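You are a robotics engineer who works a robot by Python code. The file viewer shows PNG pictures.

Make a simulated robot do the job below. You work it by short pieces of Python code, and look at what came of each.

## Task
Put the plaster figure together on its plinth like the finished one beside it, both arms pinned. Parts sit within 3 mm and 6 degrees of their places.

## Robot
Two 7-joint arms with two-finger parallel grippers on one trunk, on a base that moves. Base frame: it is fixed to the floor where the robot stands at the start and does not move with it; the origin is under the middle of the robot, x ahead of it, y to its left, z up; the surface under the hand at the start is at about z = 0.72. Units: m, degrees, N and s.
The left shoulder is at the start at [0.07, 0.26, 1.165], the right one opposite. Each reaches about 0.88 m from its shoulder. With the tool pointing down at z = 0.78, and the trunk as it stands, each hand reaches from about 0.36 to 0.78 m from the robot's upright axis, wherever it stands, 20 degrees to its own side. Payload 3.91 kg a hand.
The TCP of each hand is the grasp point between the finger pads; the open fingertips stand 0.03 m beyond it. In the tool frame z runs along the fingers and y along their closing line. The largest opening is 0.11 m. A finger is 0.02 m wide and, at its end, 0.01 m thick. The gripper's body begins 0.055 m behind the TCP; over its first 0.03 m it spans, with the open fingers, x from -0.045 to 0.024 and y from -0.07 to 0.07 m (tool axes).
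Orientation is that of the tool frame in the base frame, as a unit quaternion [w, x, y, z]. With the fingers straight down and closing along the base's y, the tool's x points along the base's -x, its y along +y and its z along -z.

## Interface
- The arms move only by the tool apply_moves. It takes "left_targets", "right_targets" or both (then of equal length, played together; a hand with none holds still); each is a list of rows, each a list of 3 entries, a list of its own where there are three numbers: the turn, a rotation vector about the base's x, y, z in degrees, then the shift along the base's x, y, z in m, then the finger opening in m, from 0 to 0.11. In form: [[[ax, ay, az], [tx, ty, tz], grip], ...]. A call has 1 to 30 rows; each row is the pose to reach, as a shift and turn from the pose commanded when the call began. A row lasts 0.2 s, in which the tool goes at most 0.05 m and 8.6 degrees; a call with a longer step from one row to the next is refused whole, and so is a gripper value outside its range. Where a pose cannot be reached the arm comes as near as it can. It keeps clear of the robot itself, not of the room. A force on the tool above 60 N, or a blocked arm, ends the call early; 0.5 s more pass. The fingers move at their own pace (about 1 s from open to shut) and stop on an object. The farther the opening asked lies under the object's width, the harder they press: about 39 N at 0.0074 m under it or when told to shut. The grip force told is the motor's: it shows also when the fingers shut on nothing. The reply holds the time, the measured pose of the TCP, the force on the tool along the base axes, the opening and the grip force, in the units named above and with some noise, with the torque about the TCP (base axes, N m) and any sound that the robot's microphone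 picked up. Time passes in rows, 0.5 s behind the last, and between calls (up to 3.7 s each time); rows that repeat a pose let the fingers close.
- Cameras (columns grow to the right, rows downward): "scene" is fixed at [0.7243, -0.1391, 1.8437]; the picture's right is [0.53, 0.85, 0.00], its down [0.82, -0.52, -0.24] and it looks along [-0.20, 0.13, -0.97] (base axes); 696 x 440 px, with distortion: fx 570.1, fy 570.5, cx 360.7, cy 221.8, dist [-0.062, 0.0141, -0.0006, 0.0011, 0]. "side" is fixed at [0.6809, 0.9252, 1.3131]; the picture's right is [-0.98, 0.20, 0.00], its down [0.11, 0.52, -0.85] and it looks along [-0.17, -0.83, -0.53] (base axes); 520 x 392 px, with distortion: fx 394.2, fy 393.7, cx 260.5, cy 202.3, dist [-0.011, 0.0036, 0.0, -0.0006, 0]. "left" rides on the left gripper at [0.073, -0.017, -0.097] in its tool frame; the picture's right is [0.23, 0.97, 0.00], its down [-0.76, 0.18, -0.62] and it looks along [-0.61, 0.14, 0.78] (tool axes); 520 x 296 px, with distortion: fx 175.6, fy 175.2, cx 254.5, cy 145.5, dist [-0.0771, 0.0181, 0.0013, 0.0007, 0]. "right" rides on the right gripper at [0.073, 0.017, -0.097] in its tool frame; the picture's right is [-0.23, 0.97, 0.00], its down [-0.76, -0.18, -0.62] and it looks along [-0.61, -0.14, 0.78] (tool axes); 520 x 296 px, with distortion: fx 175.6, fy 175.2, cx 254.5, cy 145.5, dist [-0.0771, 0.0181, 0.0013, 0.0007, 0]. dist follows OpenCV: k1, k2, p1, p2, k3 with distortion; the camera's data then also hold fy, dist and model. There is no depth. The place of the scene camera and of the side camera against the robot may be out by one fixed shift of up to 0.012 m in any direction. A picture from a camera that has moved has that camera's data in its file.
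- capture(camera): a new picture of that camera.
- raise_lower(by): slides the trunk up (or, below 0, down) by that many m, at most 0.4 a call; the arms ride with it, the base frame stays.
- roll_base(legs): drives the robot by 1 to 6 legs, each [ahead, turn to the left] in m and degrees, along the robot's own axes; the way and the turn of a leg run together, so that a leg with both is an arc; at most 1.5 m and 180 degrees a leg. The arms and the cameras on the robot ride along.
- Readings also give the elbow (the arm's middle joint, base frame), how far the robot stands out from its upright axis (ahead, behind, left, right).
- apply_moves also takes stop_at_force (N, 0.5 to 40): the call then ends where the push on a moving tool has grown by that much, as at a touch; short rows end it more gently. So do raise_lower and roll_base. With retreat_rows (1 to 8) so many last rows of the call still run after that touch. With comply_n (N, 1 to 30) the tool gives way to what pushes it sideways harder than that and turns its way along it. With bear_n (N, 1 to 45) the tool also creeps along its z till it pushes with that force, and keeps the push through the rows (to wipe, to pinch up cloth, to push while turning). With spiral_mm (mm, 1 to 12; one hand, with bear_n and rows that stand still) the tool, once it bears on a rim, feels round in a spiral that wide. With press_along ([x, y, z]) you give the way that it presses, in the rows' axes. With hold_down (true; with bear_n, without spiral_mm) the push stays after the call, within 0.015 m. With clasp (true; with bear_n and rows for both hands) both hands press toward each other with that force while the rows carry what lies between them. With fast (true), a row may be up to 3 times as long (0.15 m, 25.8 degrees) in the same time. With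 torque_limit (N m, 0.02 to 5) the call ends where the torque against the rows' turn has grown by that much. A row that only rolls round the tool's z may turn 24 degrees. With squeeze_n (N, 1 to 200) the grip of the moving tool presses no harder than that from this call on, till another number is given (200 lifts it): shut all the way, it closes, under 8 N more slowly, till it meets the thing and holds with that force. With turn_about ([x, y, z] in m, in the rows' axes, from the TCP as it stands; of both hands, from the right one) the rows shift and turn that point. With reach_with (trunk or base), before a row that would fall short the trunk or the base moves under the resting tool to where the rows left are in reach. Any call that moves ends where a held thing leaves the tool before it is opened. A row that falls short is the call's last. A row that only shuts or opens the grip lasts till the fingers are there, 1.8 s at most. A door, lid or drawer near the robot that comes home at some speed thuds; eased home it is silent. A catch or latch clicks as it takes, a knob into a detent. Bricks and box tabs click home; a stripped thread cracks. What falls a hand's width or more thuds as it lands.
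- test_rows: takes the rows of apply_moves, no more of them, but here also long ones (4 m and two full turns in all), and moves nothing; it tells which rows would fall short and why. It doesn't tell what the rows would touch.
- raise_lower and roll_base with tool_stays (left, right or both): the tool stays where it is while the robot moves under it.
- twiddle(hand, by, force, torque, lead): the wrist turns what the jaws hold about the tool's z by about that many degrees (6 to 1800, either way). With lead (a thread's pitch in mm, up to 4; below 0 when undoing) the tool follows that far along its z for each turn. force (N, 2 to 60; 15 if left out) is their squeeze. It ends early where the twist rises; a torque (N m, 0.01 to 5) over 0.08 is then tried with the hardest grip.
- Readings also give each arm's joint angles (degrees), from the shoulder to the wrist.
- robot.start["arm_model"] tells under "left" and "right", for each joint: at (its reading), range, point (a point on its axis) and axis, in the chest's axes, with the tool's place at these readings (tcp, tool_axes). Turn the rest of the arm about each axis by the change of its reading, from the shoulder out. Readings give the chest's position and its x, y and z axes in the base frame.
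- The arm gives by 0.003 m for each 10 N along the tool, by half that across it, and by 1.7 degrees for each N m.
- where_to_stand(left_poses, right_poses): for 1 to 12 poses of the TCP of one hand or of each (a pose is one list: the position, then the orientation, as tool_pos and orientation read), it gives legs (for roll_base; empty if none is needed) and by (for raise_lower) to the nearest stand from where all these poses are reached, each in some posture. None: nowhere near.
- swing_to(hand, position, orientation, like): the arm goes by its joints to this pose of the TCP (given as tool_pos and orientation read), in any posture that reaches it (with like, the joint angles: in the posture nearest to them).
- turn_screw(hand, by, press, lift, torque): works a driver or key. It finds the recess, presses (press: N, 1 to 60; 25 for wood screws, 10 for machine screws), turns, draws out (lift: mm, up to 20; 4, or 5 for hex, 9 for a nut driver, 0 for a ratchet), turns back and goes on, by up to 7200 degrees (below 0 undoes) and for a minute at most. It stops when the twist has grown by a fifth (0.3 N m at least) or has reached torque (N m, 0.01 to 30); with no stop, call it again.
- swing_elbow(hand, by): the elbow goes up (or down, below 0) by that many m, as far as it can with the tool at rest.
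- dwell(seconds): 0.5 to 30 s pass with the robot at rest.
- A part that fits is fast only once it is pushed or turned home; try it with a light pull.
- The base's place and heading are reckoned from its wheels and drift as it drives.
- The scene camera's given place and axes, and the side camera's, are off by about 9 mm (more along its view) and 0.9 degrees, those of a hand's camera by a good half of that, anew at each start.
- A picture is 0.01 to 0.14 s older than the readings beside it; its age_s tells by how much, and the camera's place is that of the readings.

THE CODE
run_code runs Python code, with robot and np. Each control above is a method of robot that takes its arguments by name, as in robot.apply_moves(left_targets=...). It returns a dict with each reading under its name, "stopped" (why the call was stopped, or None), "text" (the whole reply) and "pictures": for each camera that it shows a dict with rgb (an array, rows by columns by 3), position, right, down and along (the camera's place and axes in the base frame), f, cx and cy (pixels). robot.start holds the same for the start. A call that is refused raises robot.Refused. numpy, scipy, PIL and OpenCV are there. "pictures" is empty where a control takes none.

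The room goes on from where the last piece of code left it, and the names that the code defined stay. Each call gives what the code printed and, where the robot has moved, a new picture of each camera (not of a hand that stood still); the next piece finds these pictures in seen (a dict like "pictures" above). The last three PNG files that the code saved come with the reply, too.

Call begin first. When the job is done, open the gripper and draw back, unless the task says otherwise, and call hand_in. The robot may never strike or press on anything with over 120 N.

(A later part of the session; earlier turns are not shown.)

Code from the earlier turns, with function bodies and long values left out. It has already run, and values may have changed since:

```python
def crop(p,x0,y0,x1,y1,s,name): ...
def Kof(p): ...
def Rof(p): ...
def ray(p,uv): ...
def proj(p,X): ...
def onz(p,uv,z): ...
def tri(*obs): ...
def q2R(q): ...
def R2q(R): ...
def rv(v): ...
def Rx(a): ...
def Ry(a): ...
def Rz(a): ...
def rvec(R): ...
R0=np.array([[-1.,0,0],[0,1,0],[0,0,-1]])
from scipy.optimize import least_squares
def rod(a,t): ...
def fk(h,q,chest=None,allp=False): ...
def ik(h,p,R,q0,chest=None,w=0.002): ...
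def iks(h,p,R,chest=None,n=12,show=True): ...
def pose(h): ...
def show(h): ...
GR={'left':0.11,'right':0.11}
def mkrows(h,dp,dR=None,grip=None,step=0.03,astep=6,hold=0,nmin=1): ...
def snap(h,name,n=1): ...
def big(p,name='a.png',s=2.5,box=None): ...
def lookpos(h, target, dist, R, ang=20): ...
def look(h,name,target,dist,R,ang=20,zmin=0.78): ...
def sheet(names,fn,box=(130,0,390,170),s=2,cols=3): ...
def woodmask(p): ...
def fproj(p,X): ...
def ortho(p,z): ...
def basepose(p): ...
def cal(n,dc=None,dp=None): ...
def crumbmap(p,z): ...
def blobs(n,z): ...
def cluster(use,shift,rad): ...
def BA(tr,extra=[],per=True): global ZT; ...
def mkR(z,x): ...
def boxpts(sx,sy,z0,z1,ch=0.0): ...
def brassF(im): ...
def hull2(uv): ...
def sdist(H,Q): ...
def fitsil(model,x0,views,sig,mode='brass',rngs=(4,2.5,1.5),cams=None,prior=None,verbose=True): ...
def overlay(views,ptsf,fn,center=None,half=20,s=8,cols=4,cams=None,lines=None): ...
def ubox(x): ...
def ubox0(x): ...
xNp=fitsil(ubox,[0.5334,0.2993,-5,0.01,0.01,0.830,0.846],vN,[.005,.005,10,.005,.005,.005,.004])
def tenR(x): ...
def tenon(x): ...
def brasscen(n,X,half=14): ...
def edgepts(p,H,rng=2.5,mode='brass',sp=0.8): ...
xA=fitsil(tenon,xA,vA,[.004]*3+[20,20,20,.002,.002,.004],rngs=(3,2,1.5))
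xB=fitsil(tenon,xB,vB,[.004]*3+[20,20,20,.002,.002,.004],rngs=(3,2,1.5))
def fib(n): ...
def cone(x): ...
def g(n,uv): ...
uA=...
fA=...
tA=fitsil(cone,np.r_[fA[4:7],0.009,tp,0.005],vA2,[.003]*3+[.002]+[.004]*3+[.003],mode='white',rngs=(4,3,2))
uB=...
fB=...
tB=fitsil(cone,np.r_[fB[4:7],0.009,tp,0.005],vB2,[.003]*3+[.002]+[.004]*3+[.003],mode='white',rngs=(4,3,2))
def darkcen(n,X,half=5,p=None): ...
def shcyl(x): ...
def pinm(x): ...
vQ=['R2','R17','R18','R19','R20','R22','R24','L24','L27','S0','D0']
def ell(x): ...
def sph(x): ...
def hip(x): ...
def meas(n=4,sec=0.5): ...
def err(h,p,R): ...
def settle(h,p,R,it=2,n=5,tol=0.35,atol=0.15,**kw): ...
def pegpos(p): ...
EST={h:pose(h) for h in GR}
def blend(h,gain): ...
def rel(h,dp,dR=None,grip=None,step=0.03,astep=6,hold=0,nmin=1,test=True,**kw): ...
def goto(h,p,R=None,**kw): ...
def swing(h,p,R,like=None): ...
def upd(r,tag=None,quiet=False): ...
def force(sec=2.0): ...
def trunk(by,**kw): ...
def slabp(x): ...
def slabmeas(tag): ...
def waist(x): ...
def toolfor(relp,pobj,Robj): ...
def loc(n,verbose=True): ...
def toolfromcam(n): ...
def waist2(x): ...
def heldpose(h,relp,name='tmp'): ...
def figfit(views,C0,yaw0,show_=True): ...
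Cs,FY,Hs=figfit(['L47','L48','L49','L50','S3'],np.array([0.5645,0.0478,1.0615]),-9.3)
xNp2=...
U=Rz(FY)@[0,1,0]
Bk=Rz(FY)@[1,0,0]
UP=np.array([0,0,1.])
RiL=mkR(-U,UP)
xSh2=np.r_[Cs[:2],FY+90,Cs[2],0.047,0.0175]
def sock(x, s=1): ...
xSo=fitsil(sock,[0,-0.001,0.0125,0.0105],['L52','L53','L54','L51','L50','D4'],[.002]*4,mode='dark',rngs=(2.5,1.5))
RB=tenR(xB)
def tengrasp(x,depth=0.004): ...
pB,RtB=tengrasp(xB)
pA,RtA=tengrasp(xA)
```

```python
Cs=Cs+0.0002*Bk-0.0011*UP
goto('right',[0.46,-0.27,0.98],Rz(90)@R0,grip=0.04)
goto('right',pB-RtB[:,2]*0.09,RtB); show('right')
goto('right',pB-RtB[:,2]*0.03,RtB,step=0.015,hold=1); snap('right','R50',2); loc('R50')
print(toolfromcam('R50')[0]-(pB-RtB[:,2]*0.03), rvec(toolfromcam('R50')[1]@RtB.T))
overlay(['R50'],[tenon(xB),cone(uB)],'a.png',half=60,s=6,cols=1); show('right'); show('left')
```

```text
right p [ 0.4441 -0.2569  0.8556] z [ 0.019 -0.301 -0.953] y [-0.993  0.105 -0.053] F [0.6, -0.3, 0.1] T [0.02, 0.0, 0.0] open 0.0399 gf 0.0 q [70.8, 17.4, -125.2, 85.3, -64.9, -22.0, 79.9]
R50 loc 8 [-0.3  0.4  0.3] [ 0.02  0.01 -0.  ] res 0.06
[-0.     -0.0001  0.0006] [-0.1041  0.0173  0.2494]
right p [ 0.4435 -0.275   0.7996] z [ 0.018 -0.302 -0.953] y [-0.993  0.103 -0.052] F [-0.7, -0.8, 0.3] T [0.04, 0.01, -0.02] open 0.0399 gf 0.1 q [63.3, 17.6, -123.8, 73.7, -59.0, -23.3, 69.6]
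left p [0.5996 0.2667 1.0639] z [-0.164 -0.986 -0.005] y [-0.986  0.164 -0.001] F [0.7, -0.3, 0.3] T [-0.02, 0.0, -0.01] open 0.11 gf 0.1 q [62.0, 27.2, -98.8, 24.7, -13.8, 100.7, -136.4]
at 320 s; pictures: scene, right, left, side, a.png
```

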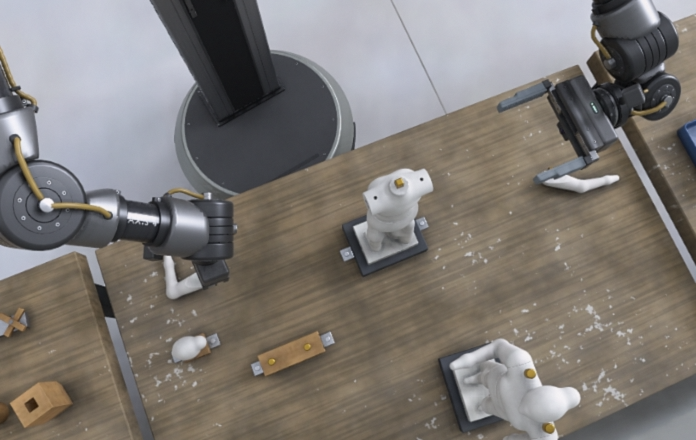

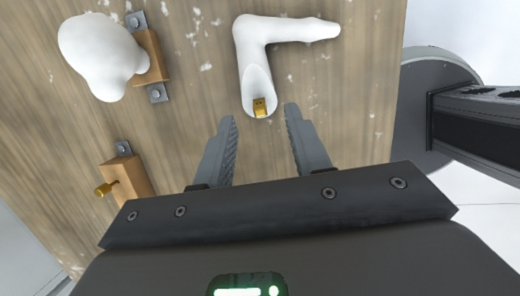

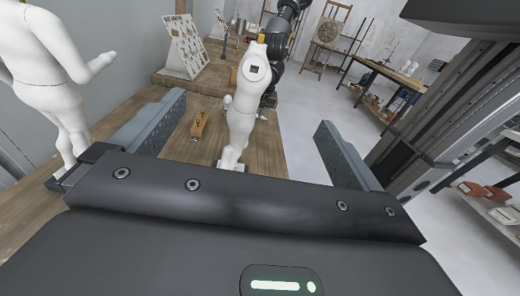

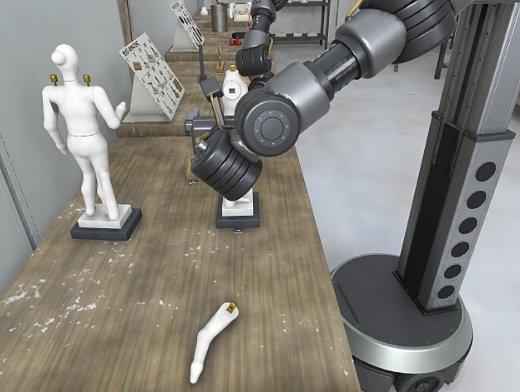

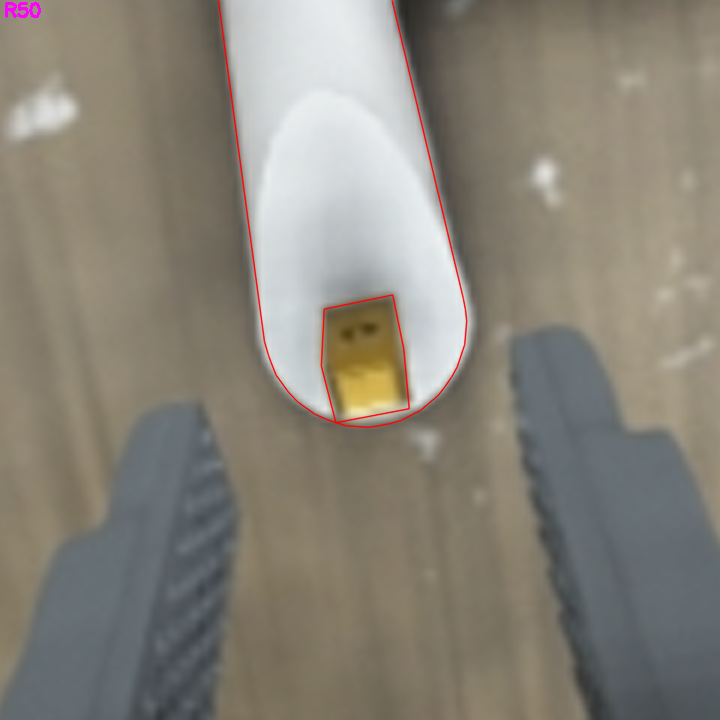

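```python
goto('right',pB,RtB,step=0.003,grip=0.026,stop_at_force=4); show('right'); snap('right','R51',2); loc('R51')
print(toolfromcam('R51')[0]-pB)
rel('right',[0,0,0],grip=0.0,hold=6,squeeze_n=30,test=False); show('right'); print(force(1)); snap('right','R52',2); loc('R52')
rel('right',[0,0,0.01],step=0.003); rel('right',[0,0,0.05],step=0.015,hold=1); show('right'); print(force(2)); snap('right','R53',2); loc('R53')
# arm models in tenon frame
def toT(x,P_): return (P_-x[:3])@tenR(x)
MB=[toT(xB,cone(c)) for c in(uB,fB,tB)]; MA=[toT(xA,cone(c)) for c in(uA,fA,tA)]
for M in(MB,MA): M[0][:,2]=np.minimum(M[0][:,2],0)
TEN=boxpts(0.0097,0.0116,0,0.0213,0.0007)
p,R=toolfromcam('R53'); relB=(np.array([0,0,0.034]),RtB.T@RB)
o=p+R@relB[0]; Ro=R@relB[1]
overlay(['R53'],[m@Ro.T+o for m in MB+[TEN]],'a.png',center=o+Ro@[0.03,-0.02,0],half=80,s=5,cols=1)
sheet(['R51','R52','R53'],'b.png')
```

```text
right p [ 0.4448 -0.2839  0.7701] z [ 0.018 -0.302 -0.953] y [-0.993  0.103 -0.052] F [0.3, 0.6, 0.8] T [-0.02, -0.03, -0.01] open 0.0263 gf 0.0 q [60.0, 16.4, -124.7, 66.5, -54.8, -21.9, 64.9]
R51 loc 5 [0.1 0.1 0.1] [ 0.   -0.01 -0.04] res 0.08
[ 0.0008 -0.     -0.0001]
right p [ 0.4446 -0.2835  0.7699] z [ 0.015 -0.302 -0.953] y [-0.993  0.107 -0.049] F [0.1, 0.6, 0.1] T [0.01, -0.02, -0.03] open 0.0118 gf 29.5 q [59.9, 16.4, -124.6, 66.4, -54.9, -21.9, 64.9]
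{'left': array([-0.07, -0.06, -0.06]), 'right': array([-0.48,  0.64,  0.31])}
R52 loc 5 [ 0.2  0.  -0.1] [ 0.   -0.01 -0.01] res 0.05
right p [ 0.445  -0.2832  0.8299] z [ 0.015 -0.302 -0.953] y [-0.993  0.107 -0.049] F [-0.2, -0.4, -0.8] T [0.02, -0.01, 0.02] open 0.0118 gf 29.1 q [67.1, 20.6, -123.1, 80.8, -62.3, -23.9, 72.6]
{'left': array([0.03, 0.02, 0.  ]), 'right': array([-0.2 , -0.25, -1.  ])}
R53 loc 11 [-0.6 -0.   0.3] [-0.01  0.06 -0.  ] res 0.06
at 330 s; pictures: scene, right, side, a.png, b.png
```

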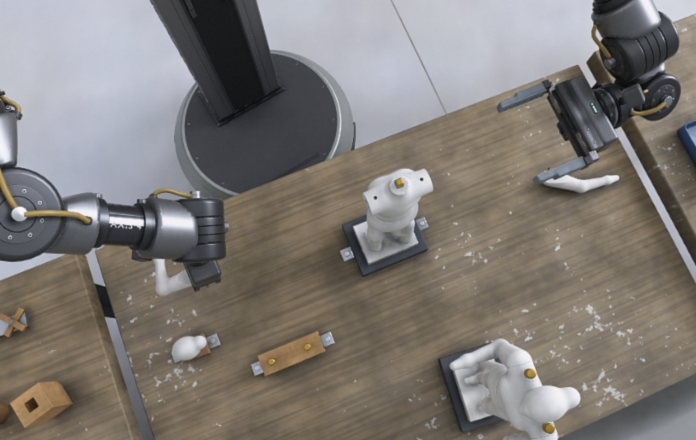

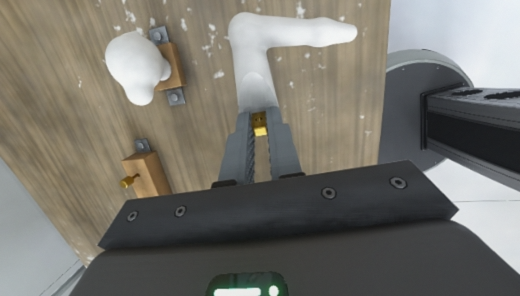

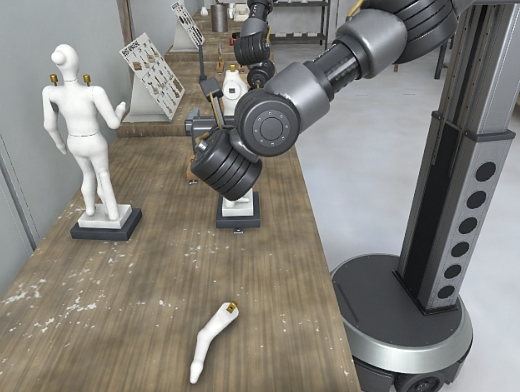

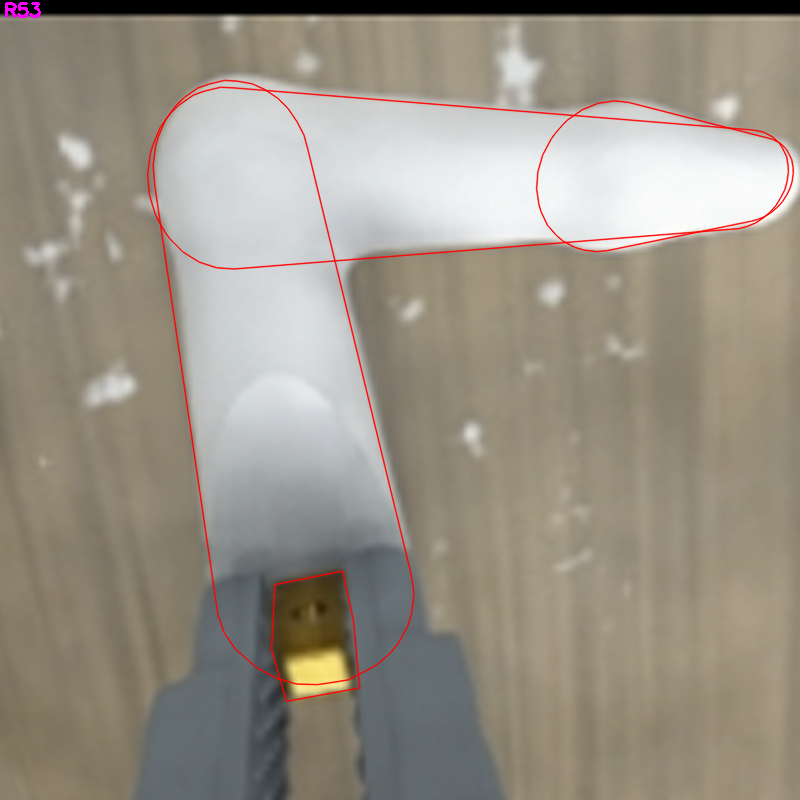

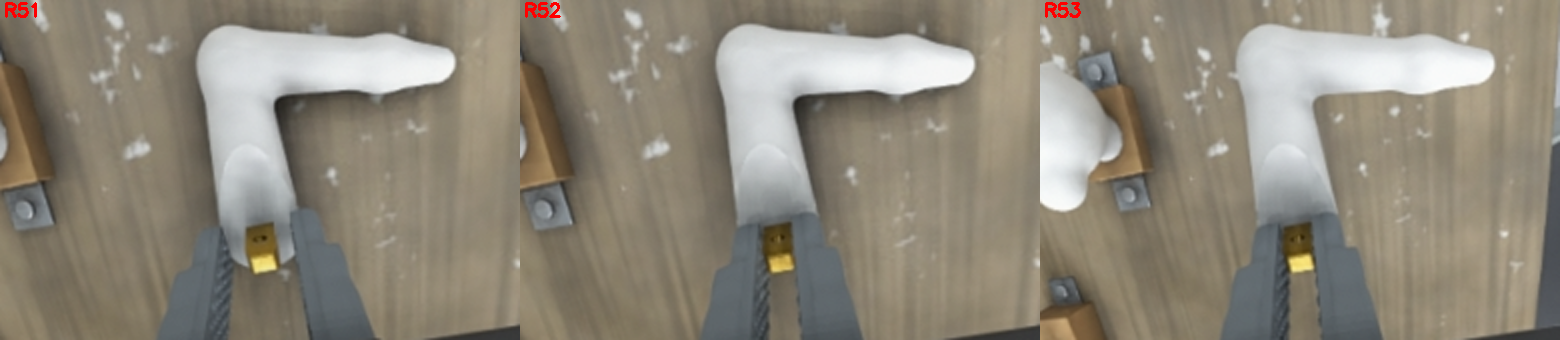

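```python
RBt=np.c_[-UP,Bk,-U]; print(np.linalg.det(RBt))
HO=np.array([0.40,0.0,1.17])
pr,Rr=toolfor(relB,HO,RBt)
goto('right',[0.43,-0.27,1.02],step=0.025)
goto('right',[0.40,-0.22,1.15],Rr,step=0.02,astep=4.5); show('right')
goto('right',pr,Rr,step=0.02,hold=1); show('right')
GX=0.029
ph=HO+RBt@[GX,-0.0003,-0.030]
goto('left',ph+0.16*U,RiL,grip=0.044); show('left')
goto('left',ph+0.06*U,RiL,step=0.02,hold=1); show('left')
snap('left','L60',2); snap('right','R60',2); snap('side','D60',2); snap('scene','S60',2)
def fitobj(parts,modes,o,Ro,views,sig=(.002,.002,.002,2,2,2),rngs=(3,2,1.5),cams=None,verbose=True,keep=None):
    sig=np.array(sig,float); y=np.zeros(6); C=cams or {n:cal(n) for n in views}
    def T(y): x=y*sig; return o+x[:3],rv(x[3:])@Ro
    for rng in rngs:
        oo,RR=T(y); E={}
        for n in views:
            Hs_=[hull2(fproj(C[n],m@RR.T+oo)) for m in parts]
            for k,m in enumerate(parts):
                if keep is not None and not keep(n,k): continue
                e=edgepts(C[n],Hs_[k],rng,modes[k])
                if len(e) and modes[k]!='brass':
                    ok=np.ones(len(e),bool)
                    for j in range(len(parts)):
                        if j!=k: ok&=sdist(Hs_[j],e)>(1.5 if modes[j]=='brass' else sdist(Hs_[k],e)-0.2)
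                    e=e[ok]
                if len(e): E[n,k]=e
        def f(y):
            oo,RR=T(y)
            return np.concatenate([sdist(hull2(fproj(C[n],parts[k]@RR.T+oo)),e)/0.4 for (n,k),e in E.items()]+[y*2])
        s=least_squares(f,y,loss='cauchy'); y=s.x
    if verbose: print('dpos',np.round(y[:3]*sig[:3]*1000,2),'drot',np.round(y[3:]*sig[3:],2),'res',np.round(np.median(np.abs(s.fun[:-6]))*0.4,2),{k:len(e) for k,e in E.items()})
    return T(y)
p,R=toolfromcam('R60'); o=p+R@relB[0]; Ro=R@relB[1]
o,Ro=fitobj(MB,['white']*3,o,Ro,['L60','R60','S60'])
print(o-HO,rvec(Ro@RBt.T))
overlay(['L60','R60','S60'],[m@Ro.T+o for m in MB+[TEN]],'a.png',center=o+Ro@[0.03,-0.02,0],half=70,s=3.5.__int__(),cols=3)
```

```text
0.9999999999999998
right p [ 0.4008 -0.2211  1.1502] z [ 0.155  0.988 -0.003] y [-0.988  0.155  0.001] F [0.8, -0.2, -0.6] T [-0.03, -0.02, -0.01] open 0.0118 gf 28.8 q [62.3, 69.7, -109.5, 116.1, 16.3, 37.0, 55.1]
right p [ 0.3953 -0.0336  1.1711] z [ 0.154  0.988 -0.006] y [-0.988  0.154  0.002] F [0.2, 0.4, -0.6] T [-0.04, 0.0, 0.04] open 0.0118 gf 30.0 q [62.3, 46.0, -107.8, 124.9, 17.9, 4.8, 52.8]
left p [0.4301 0.1868 1.1405] z [-0.163 -0.987  0.006] y [-0.987  0.163 -0.004] F [-0.7, -0.3, -0.7] T [0.0, 0.0, -0.02] open 0.0559 gf 0.0 q [47.7, 56.8, -73.6, 100.8, -22.0, 53.5, -135.2]
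left p [0.4141 0.0876 1.1398] z [-0.159 -0.987  0.006] y [-0.987  0.159 -0.004] F [-0.1, -0.6, 0.2] T [0.02, -0.04, 0.02] open 0.0439 gf 0.0 q [45.9, 47.6, -73.3, 107.1, -20.1, 38.3, -132.6]
dpos [-0.58  3.6   0.2 ] drot [-1.54  1.08  0.81] res 0.29 {('L60', 0): 226, ('L60', 1): 69, ('L60', 2): 57, ('R60', 0): 42, ('R60', 1): 79, ('R60', 2): 35, ('S60', 0): 41, ('S60', 1): 92, ('S60', 2): 42}
[0.0004 0.0032 0.0015] [-1.8523  1.1966  1.1027]
at 344 s; pictures: scene, right, left, side, a.png
```

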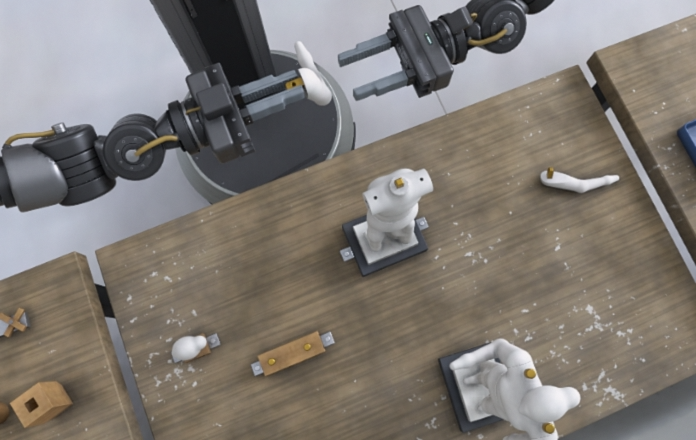

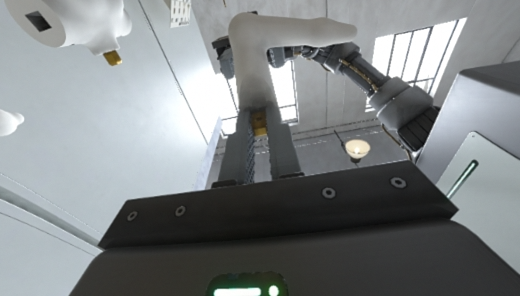

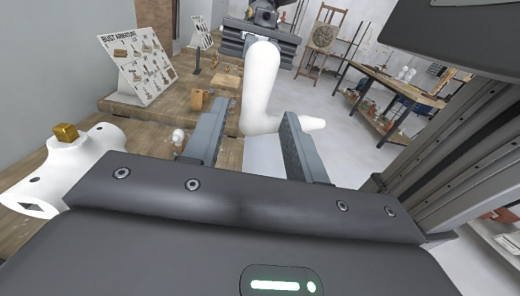

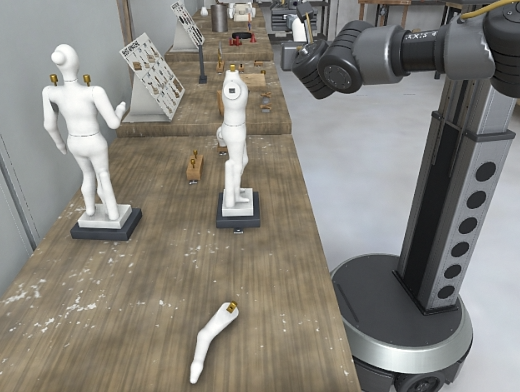

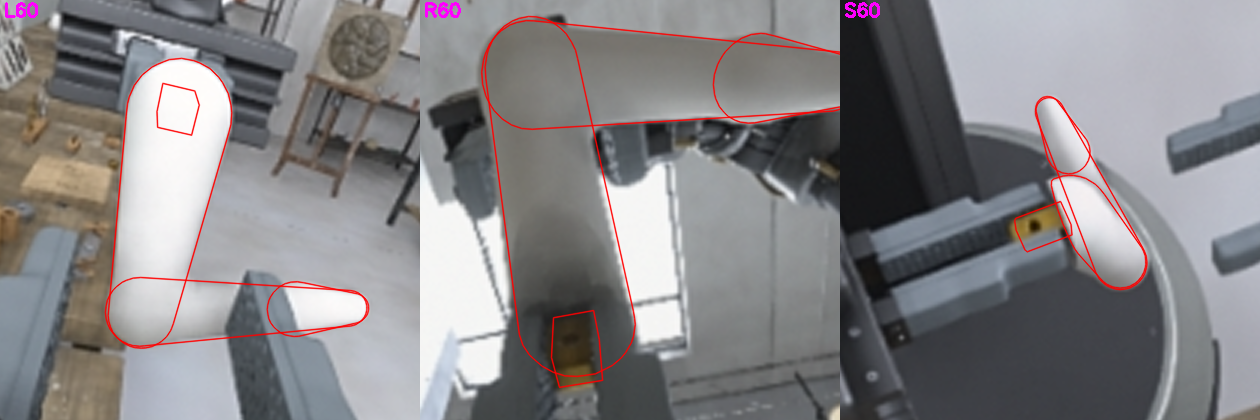

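```python
goto('left',ph+[0.0004,0,0.001],RiL,step=0.004,stop_at_force=3); show('left'); show('right')
snap('left','L61',2); snap('right','R61',2); snap('scene','S61',2)
print(force(1))
sheet(['L61','R61'],'a.png',box=(130,0,390,200),s=3,cols=2); big('S61','b.png',5,(230,20,400,140))
```

```text
left p [0.4055 0.0297 1.1408] z [-0.163 -0.987  0.002] y [-0.987  0.163  0.004] F [-0.2, 0.3, 0.0] T [0.0, 0.01, -0.02] open 0.0439 gf 0.1 q [45.7, 40.8, -73.7, 108.9, -19.8, 29.8, -131.3]
right p [ 0.3951 -0.0335  1.1711] z [ 0.155  0.988 -0.003] y [-0.988  0.155  0.001] F [-0.3, -0.6, -1.2] T [-0.1, 0.02, -0.01] open 0.0118 gf 29.7 q [62.2, 45.9, -107.8, 124.9, 18.0, 4.8, 52.7]
{'left': array([-0.06, -0.3 ,  0.01]), 'right': array([ 0.1 ,  0.18, -1.03])}
at 349 s; pictures: scene, left, side, a.png, b.png
```

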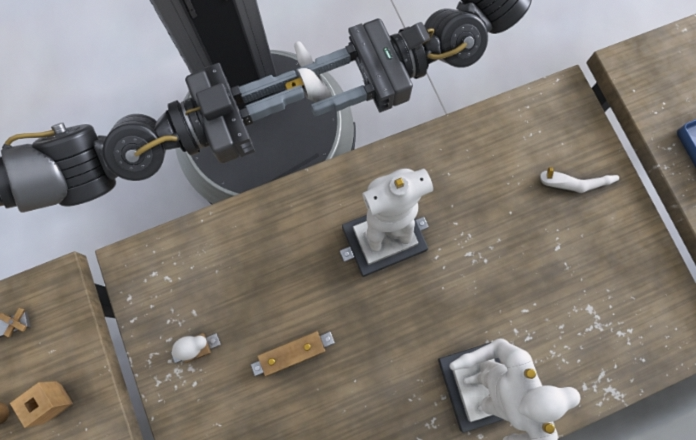

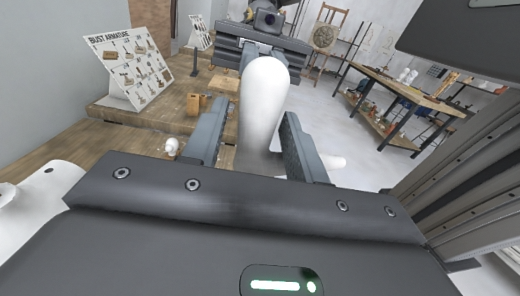

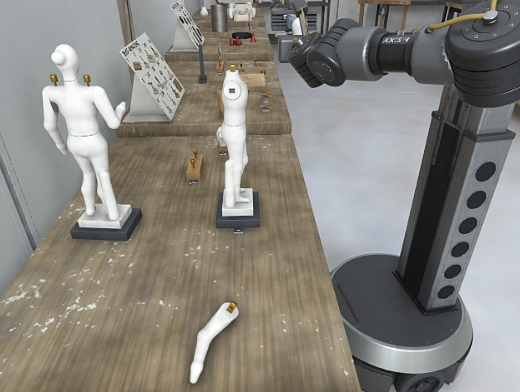

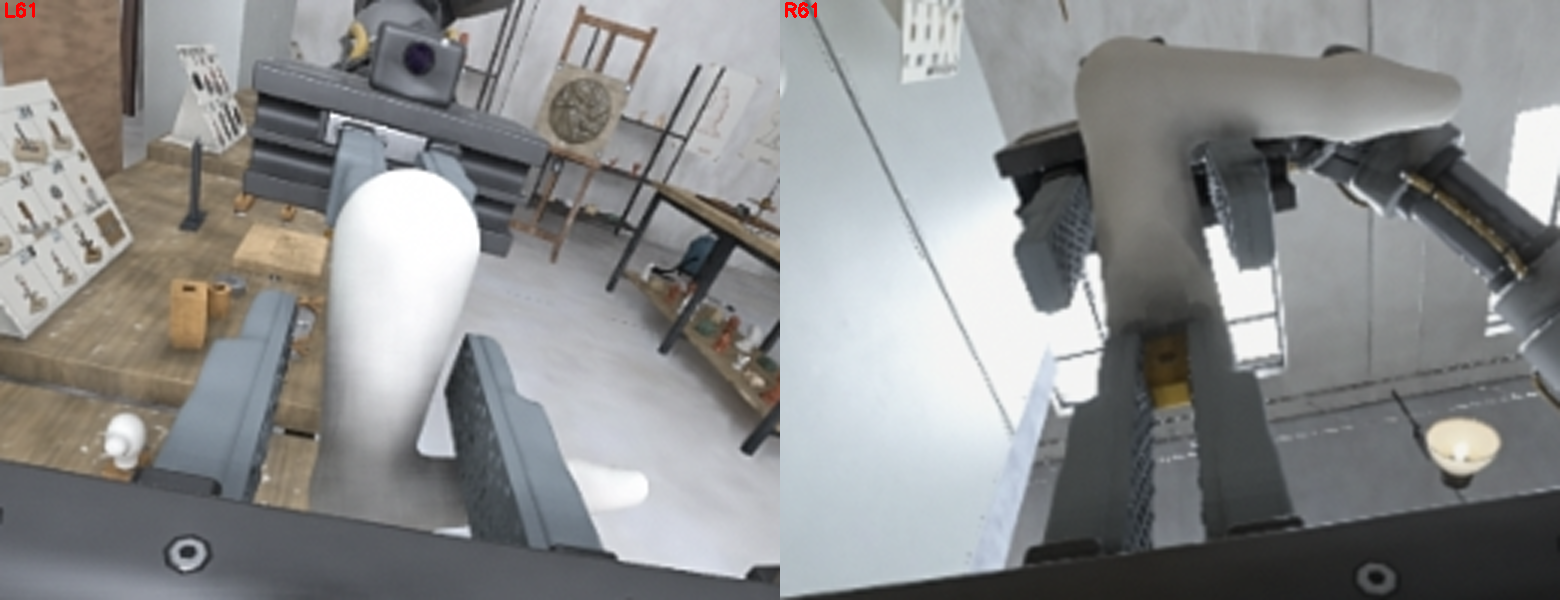

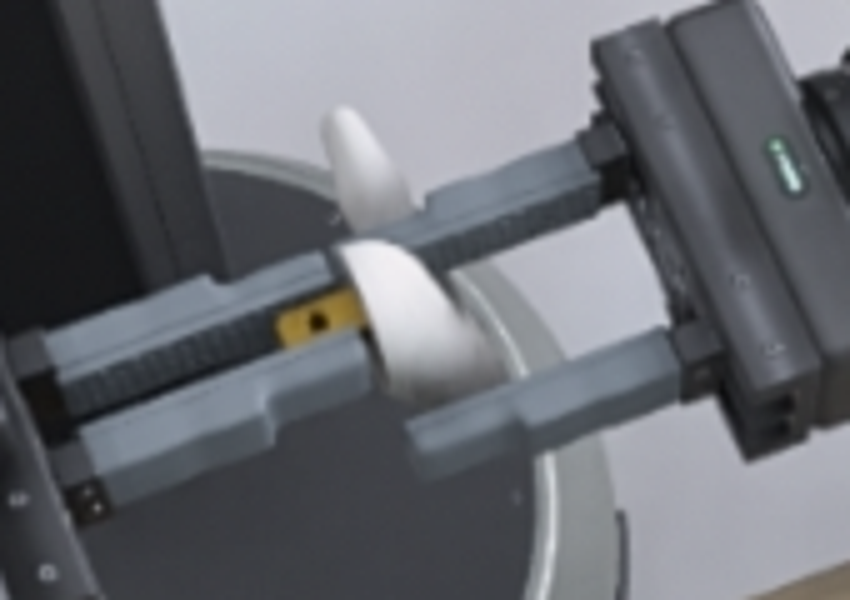

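```python
rel('left',[0,0,0],grip=0.036,hold=2,test=False); print(force(1))
rel('left',[0,0,0],grip=0.0,hold=6,squeeze_n=10,test=False); show('left'); show('right'); print(force(1.5))
rel('left',[0,0,0],grip=0.0,hold=4,squeeze_n=30,test=False); show('left'); show('right'); print(force(1.5))
snap('left','L62',2); snap('right','R62',2)
sheet(['L62','R62'],'a.png',box=(130,0,390,200),s=3,cols=2)
```

```text
{'left': array([-0.14, -0.08,  0.16]), 'right': array([-0.08, -0.36, -0.77])}
left p [0.4052 0.0292 1.1421] z [-0.164 -0.986  0.003] y [-0.986  0.164  0.003] F [-3.1, 0.6, 0.7] T [-0.03, -0.03, -0.04] open 0.0311 gf 10.4 q [45.7, 40.8, -73.8, 108.8, -19.9, 29.9, -131.4]
right p [ 0.3956 -0.0335  1.171 ] z [ 0.159  0.987 -0.006] y [-0.987  0.159 -0.   ] F [2.5, -0.2, -0.9] T [-0.05, -0.04, -0.11] open 0.0118 gf 28.7 q [62.1, 46.0, -107.8, 125.0, 18.1, 4.6, 52.6]
{'left': array([-2.51,  0.66,  0.4 ]), 'right': array([ 2.37, -0.47, -1.35])}
left p [0.4048 0.0298 1.1421] z [-0.164 -0.986 -0.003] y [-0.986  0.164  0.005] F [-3.0, 1.9, 0.1] T [0.02, 0.03, -0.1] open 0.0305 gf 25.4 q [45.9, 40.8, -73.8, 108.9, -20.2, 29.9, -131.3]
right p [ 0.3953 -0.0333  1.1707] z [ 0.166  0.986 -0.003] y [-0.986  0.166  0.001] F [1.9, -1.2, -2.1] T [-0.15, -0.12, -0.06] open 0.0118 gf 29.5 q [62.0, 45.9, -107.8, 125.0, 18.2, 4.4, 52.5]
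{'left': array([-2.4 ,  1.22,  0.07]), 'right': array([ 2.16, -1.21, -0.97])}
at 357 s; pictures: scene, right, left, side, a.png
```

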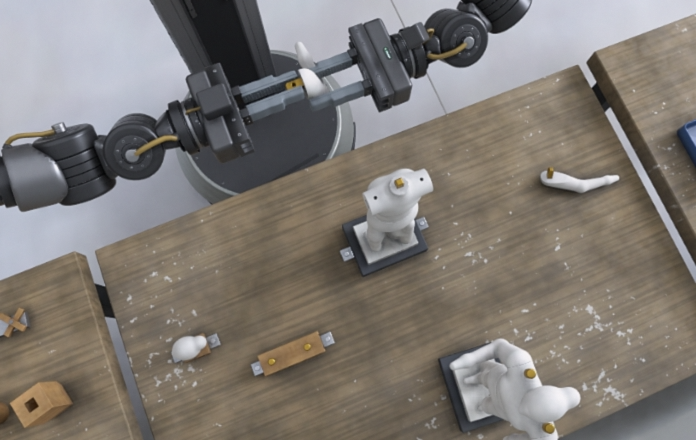

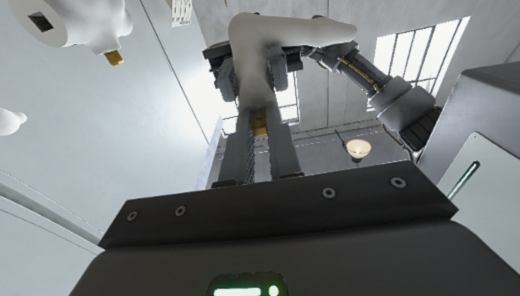

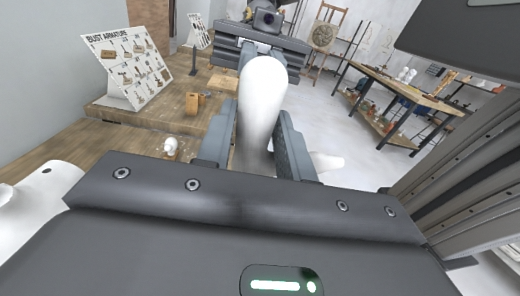

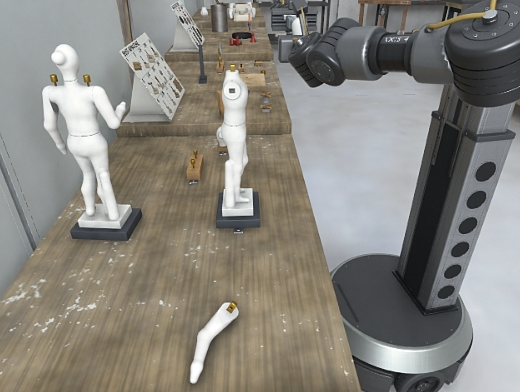

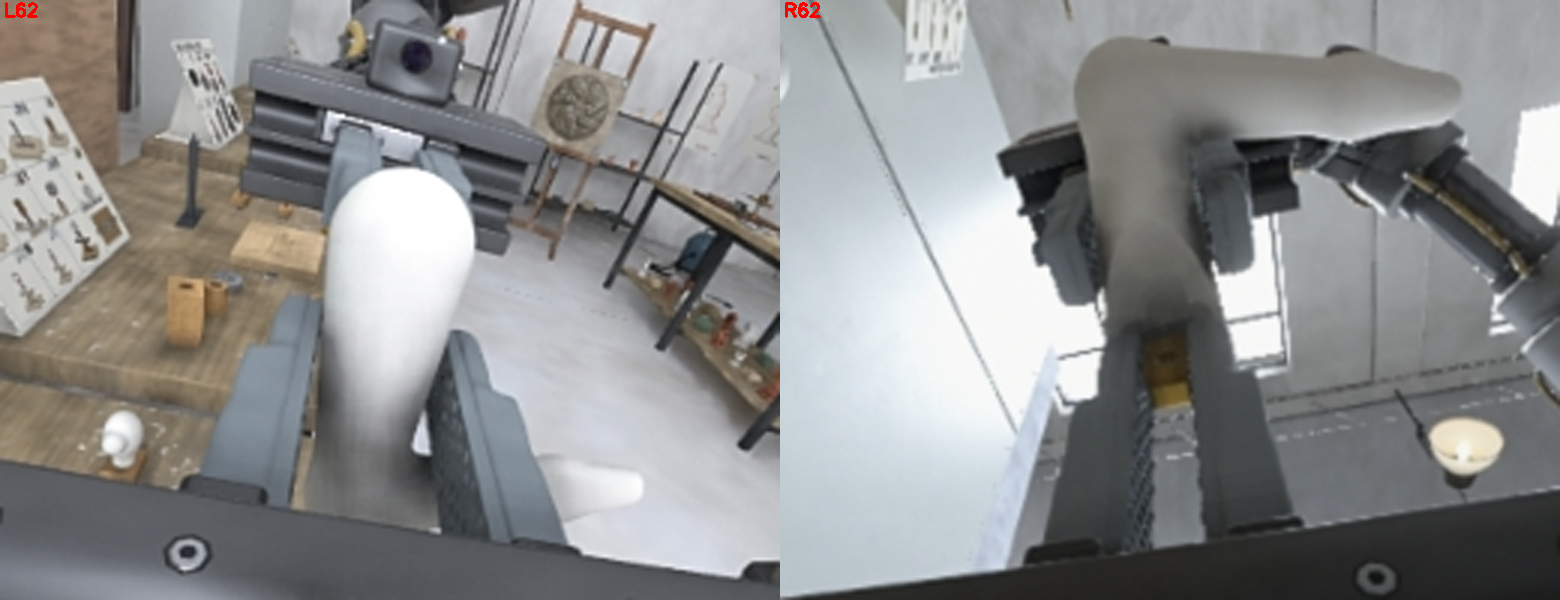

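```python
rel('left',[-0.0007,0.0004,0],test=False,hold=2); print(force(1.5)); show('left')
snap('left','L63',2); snap('right','R63',2)
pR_,RR_=toolfromcam('R63'); pL_,RL_=toolfromcam('L63')
relBL0=(RL_.T@(pR_+RR_@relB[0]-pL_),RL_.T@RR_@relB[1]); print(relBL0)
rel('right',[0,0,0],grip=0.017,hold=3,test=False); print(force(1.5)); snap('left','L64',2)
rel('right',[0,0,0],grip=0.05,hold=3,test=False); snap('right','R64',3)
rel('right',-0.03*U,step=0.01,hold=1); show('left'); snap('left','L65',3); snap('right','R65',3); snap('scene','S65',3)
sheet(['L63','L65','R64','R65'],'a.png',box=(150,0,390,180),s=3,cols=2)
```

```text
{'left': array([-2.39,  1.25, -0.01]), 'right': array([ 2.31, -1.11, -0.94])}
left p [0.4048 0.0298 1.1421] z [-0.169 -0.986 -0.002] y [-0.986  0.169  0.004] F [-2.9, 1.7, -0.2] T [-0.02, 0.01, -0.17] open 0.0305 gf 25.8 q [45.9, 40.8, -73.8, 108.8, -20.1, 29.9, -131.4]
(array([ 0.0285, -0.0011,  0.031 ]), array([[-1.    ,  0.0017,  0.0041],
       [-0.0018, -1.    , -0.0066],
       [ 0.0041, -0.0066,  1.    ]]))
{'left': array([0.04, 0.19, 0.07]), 'right': array([0.04, 0.03, 0.3 ])}
left p [0.4051 0.0294 1.142 ] z [-0.166 -0.986 -0.001] y [-0.986  0.166  0.001] F [-0.8, 0.3, 0.1] T [0.01, -0.01, 0.0] open 0.0305 gf 25.9 q [45.8, 40.8, -73.8, 108.8, -20.0, 29.8, -131.5]
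at 365 s; pictures: scene, right, side, a.png
```

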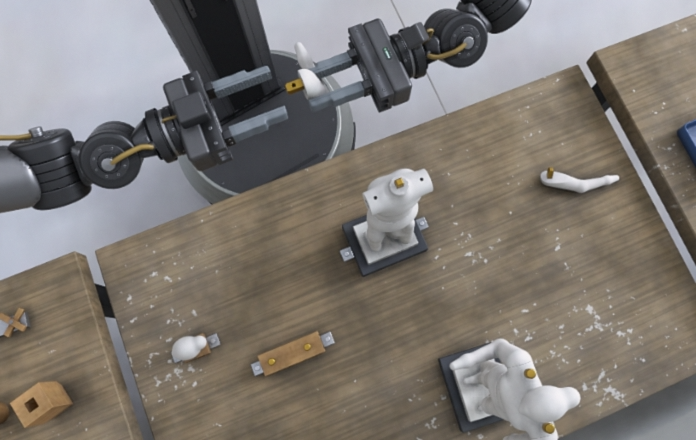

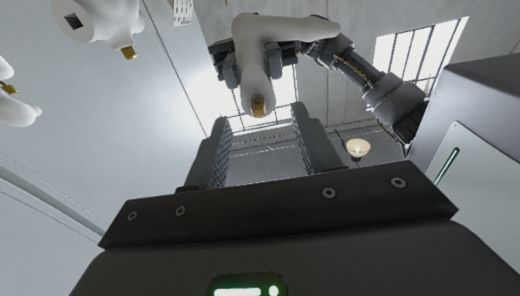

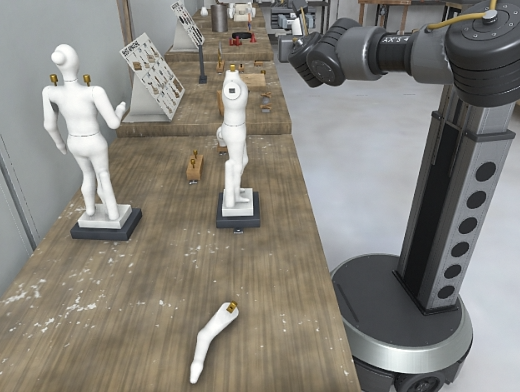

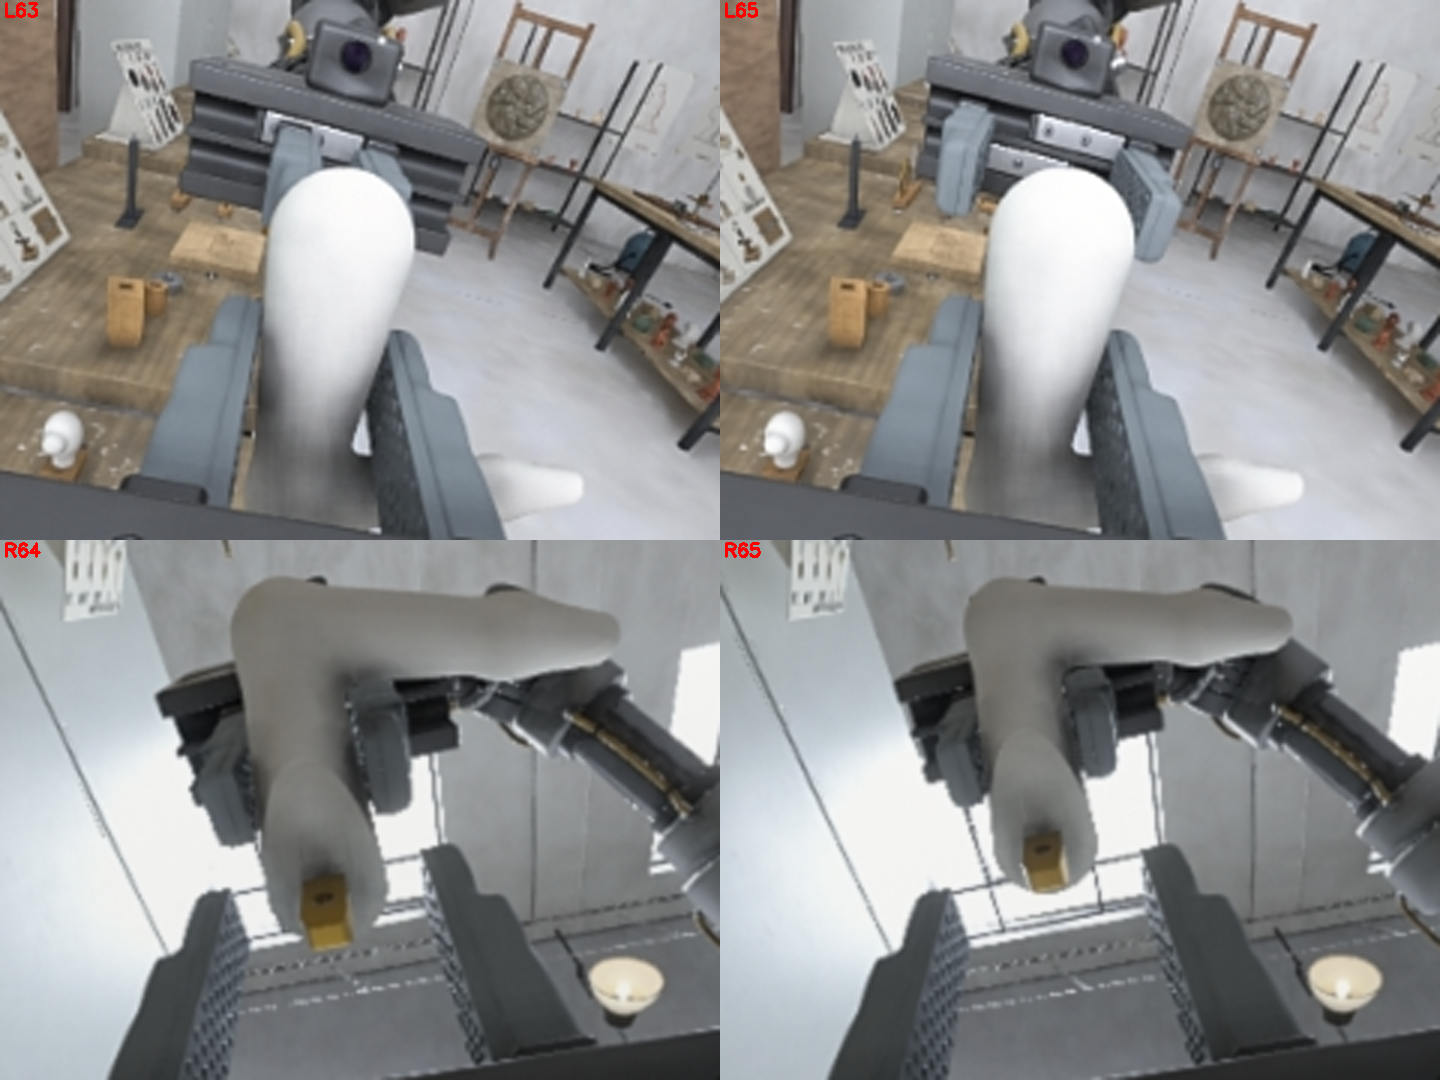

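```python
pL_,RL_=toolfromcam('L65'); o=pL_+RL_@relBL0[0]; Ro=RL_@relBL0[1]
o2,Ro2=fitobj([TEN],['brass'],o,Ro,['R64','R65','S65'],sig=(.001,.001,.001,.5,.5,.5))
overlay(['R64','R65','S65'],[TEN@Ro2.T+o2],'a.png',half=20,s=10,cols=3)
xBl=fitsil(ubox0,[0.660,-0.222,-9.5,0.035,0.12,0.7203,0.75],vQ+['R25'],[.003,.003,2,.004,.006,.0003,.005],mode='any',rngs=(4,3,2))
overlay(vQ+['R25'],[ubox0(xBl)],'b.png',half=50,s=3)
def pinR(t,yaw=0): return Rz(yaw)@mkR(np.sin(np.radians(t))*U-np.cos(np.radians(t))*UP,-U)
for cz in(1.27,1.32):
  for t in(20,30):
    R=pinR(t); print(cz,t)
    iks('right',np.array([0.6659,-0.1876,0.771])-R[:,2]*0.022,R,[0,0,cz],n=3)
    iks('right',Cs+0.035*U+0.075*UP-R[:,2]*0.022,R,[0,0,cz],n=3)
```

```text
dpos [ 0.34  2.17 -0.49] drot [-3.85  0.04 -0.1 ] res 0.26 {('R64', 0): 60, ('R65', 0): 5, ('S65', 0): 59}
fit [ 0.659  -0.2209 -9.6834  0.0401  0.1198  0.7191  0.75  ] rms 0.27 {'R2': 205, 'R17': 263, 'R18': 257, 'R19': 312, 'R20': 158, 'R22': 150, 'R24': 237, 'L24': 211, 'L27': 111, 'S0': 217, 'D0': 73, 'R25': 246}
1.27 20
   right [  72.   10. -111.   31.  -49.   26.   40.] 0.0004 margin 29 elbow [ 0.43 -0.3   1.14]
   right [ 74.  -1. 147.  23.  56.  23. 148.] 0.0019 margin 0 elbow [ 0.43 -0.27  1.14]
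   right [ 115.   -2. -107.   75.  -57.   28.   96.] 0.0002 margin 21 elbow [ 0.42 -0.22  1.42]
1.27 30
   right [  70.   15. -106.   32.  -44.   32.   37.] 0.0003 margin 30 elbow [ 0.42 -0.33  1.13]
   right [109.   6. -99.  83. -54.  19.  96.] 0.0001 margin 29 elbow [ 0.43 -0.27  1.39]
1.32 20
   right [  68.    4. -136.   21.  -26.   42.   60.] 0.0013 margin 11 elbow [ 0.41 -0.27  1.16]
   right [ 109.   -1. -106.   76.  -57.   22.   95.] 0.0001 margin 22 elbow [ 0.43 -0.22  1.43]
1.32 30
   right [  65.    8. -131.   20.  -18.   47.   59.] 0.0013 margin 16 elbow [ 0.4  -0.29  1.14]
   right [103.   7. -99.  84. -53.  14.  93.] 0.0001 margin 30 elbow [ 0.44 -0.27  1.4 ]
at 365 s; pictures: a.png, b.png
```

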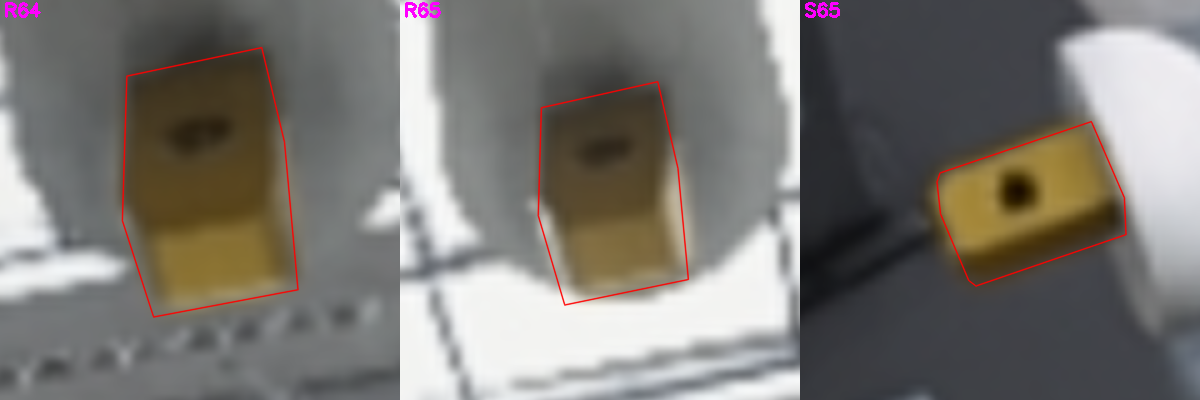

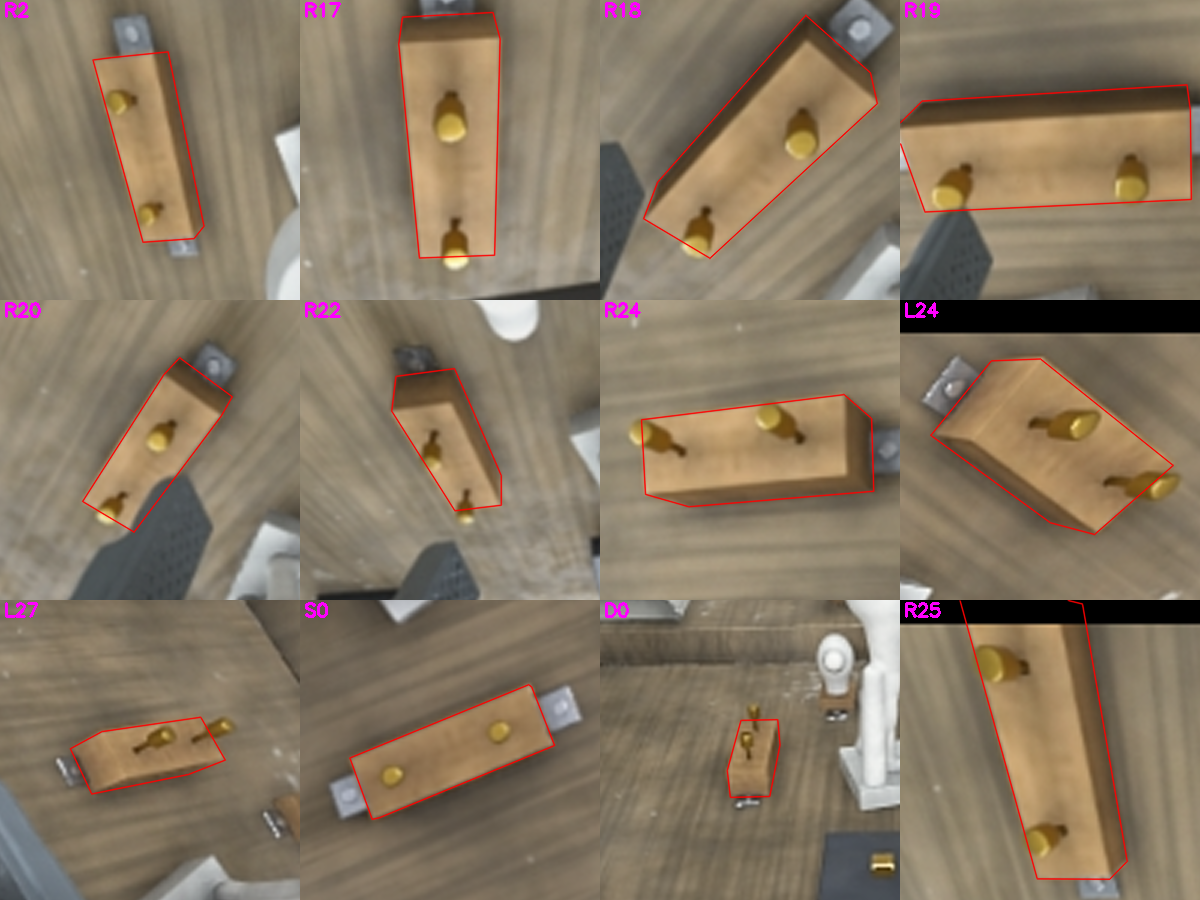

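```python
rel('right',-0.08*U,step=0.02)
rel('left',[0.0,0.0,-0.16],step=0.02)
pL_,RL_=EST['left']; T0=pL_+RL_@relBL0[0]-0.01*U; print(T0)
views=[]
def lk(name,target,dist,R,ang=22,other='left'):
    p=lookpos('right' if other=='left' else 'left',target,dist,R,ang); h='right' if other=='left' else 'left'
    goto(h,p,R,hold=1,step=0.025,astep=5); show(h); snap(h,name,3); snap(other,name+'o',1); views.append(name)
lk('R66',T0,0.19,mkR(0.8*U-0.6*UP,-U))
lk('R67',T0,0.19,mkR(0.4*U-0.9*UP,-U))
lk('R68',T0,0.19,Rz(80)@R0)
lk('R69',T0,0.19,Rz(135)@R0,ang=32)
lk('R70',T0,0.19,Rz(170)@R0,ang=36)
sheet(views,'a.png')
```

```text
[ 0.3993 -0.0114  1.0105]
right p [ 0.3908 -0.0727  1.0609] z [ 0.129  0.792 -0.597] y [-0.987  0.162  0.001] F [0.5, 0.4, 0.4] T [0.0, -0.01, 0.01] open 0.0498 gf 0.1 q [73.9, 43.6, -115.7, 125.1, -8.9, -15.0, 63.4]
right p [ 0.3953 -0.0411  1.0847] z [ 0.065  0.401 -0.914] y [-0.987  0.163  0.001] F [0.0, 0.2, 0.2] T [-0.01, 0.0, 0.02] open 0.0498 gf 0.0 q [95.7, 18.3, -117.6, 125.2, -42.1, -18.2, 107.1]
right p [ 0.4004 -0.0088  1.0892] z [-0.001  0.004 -1.   ] y [-0.985  0.17   0.002] F [-0.3, 0.7, -0.5] T [0.0, 0.01, -0.02] open 0.0498 gf 0.0 q [103.8, -4.0, -118.1, 111.2, -57.9, 2.9, 122.6]
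right p [ 0.4129 -0.0326  1.0743] z [-0.003 -0.001 -1.   ] y [-0.706 -0.708  0.003] F [0.1, 0.1, 0.2] T [0.02, 0.01, 0.01] open 0.0498 gf 0.1 q [105.6, -3.1, -125.7, 111.5, -50.8, 2.2, 65.3]
right p [ 0.4325 -0.0246  1.0659] z [-0.003 -0.006 -1.   ] y [-0.175 -0.984  0.006] F [-0.1, -0.4, 0.9] T [0.03, -0.01, 0.0] open 0.0498 gf 0.0 q [104.9, -4.2, -127.3, 106.2, -49.6, 4.7, 27.1]
at 379 s; pictures: scene, right, left, side, a.png
```

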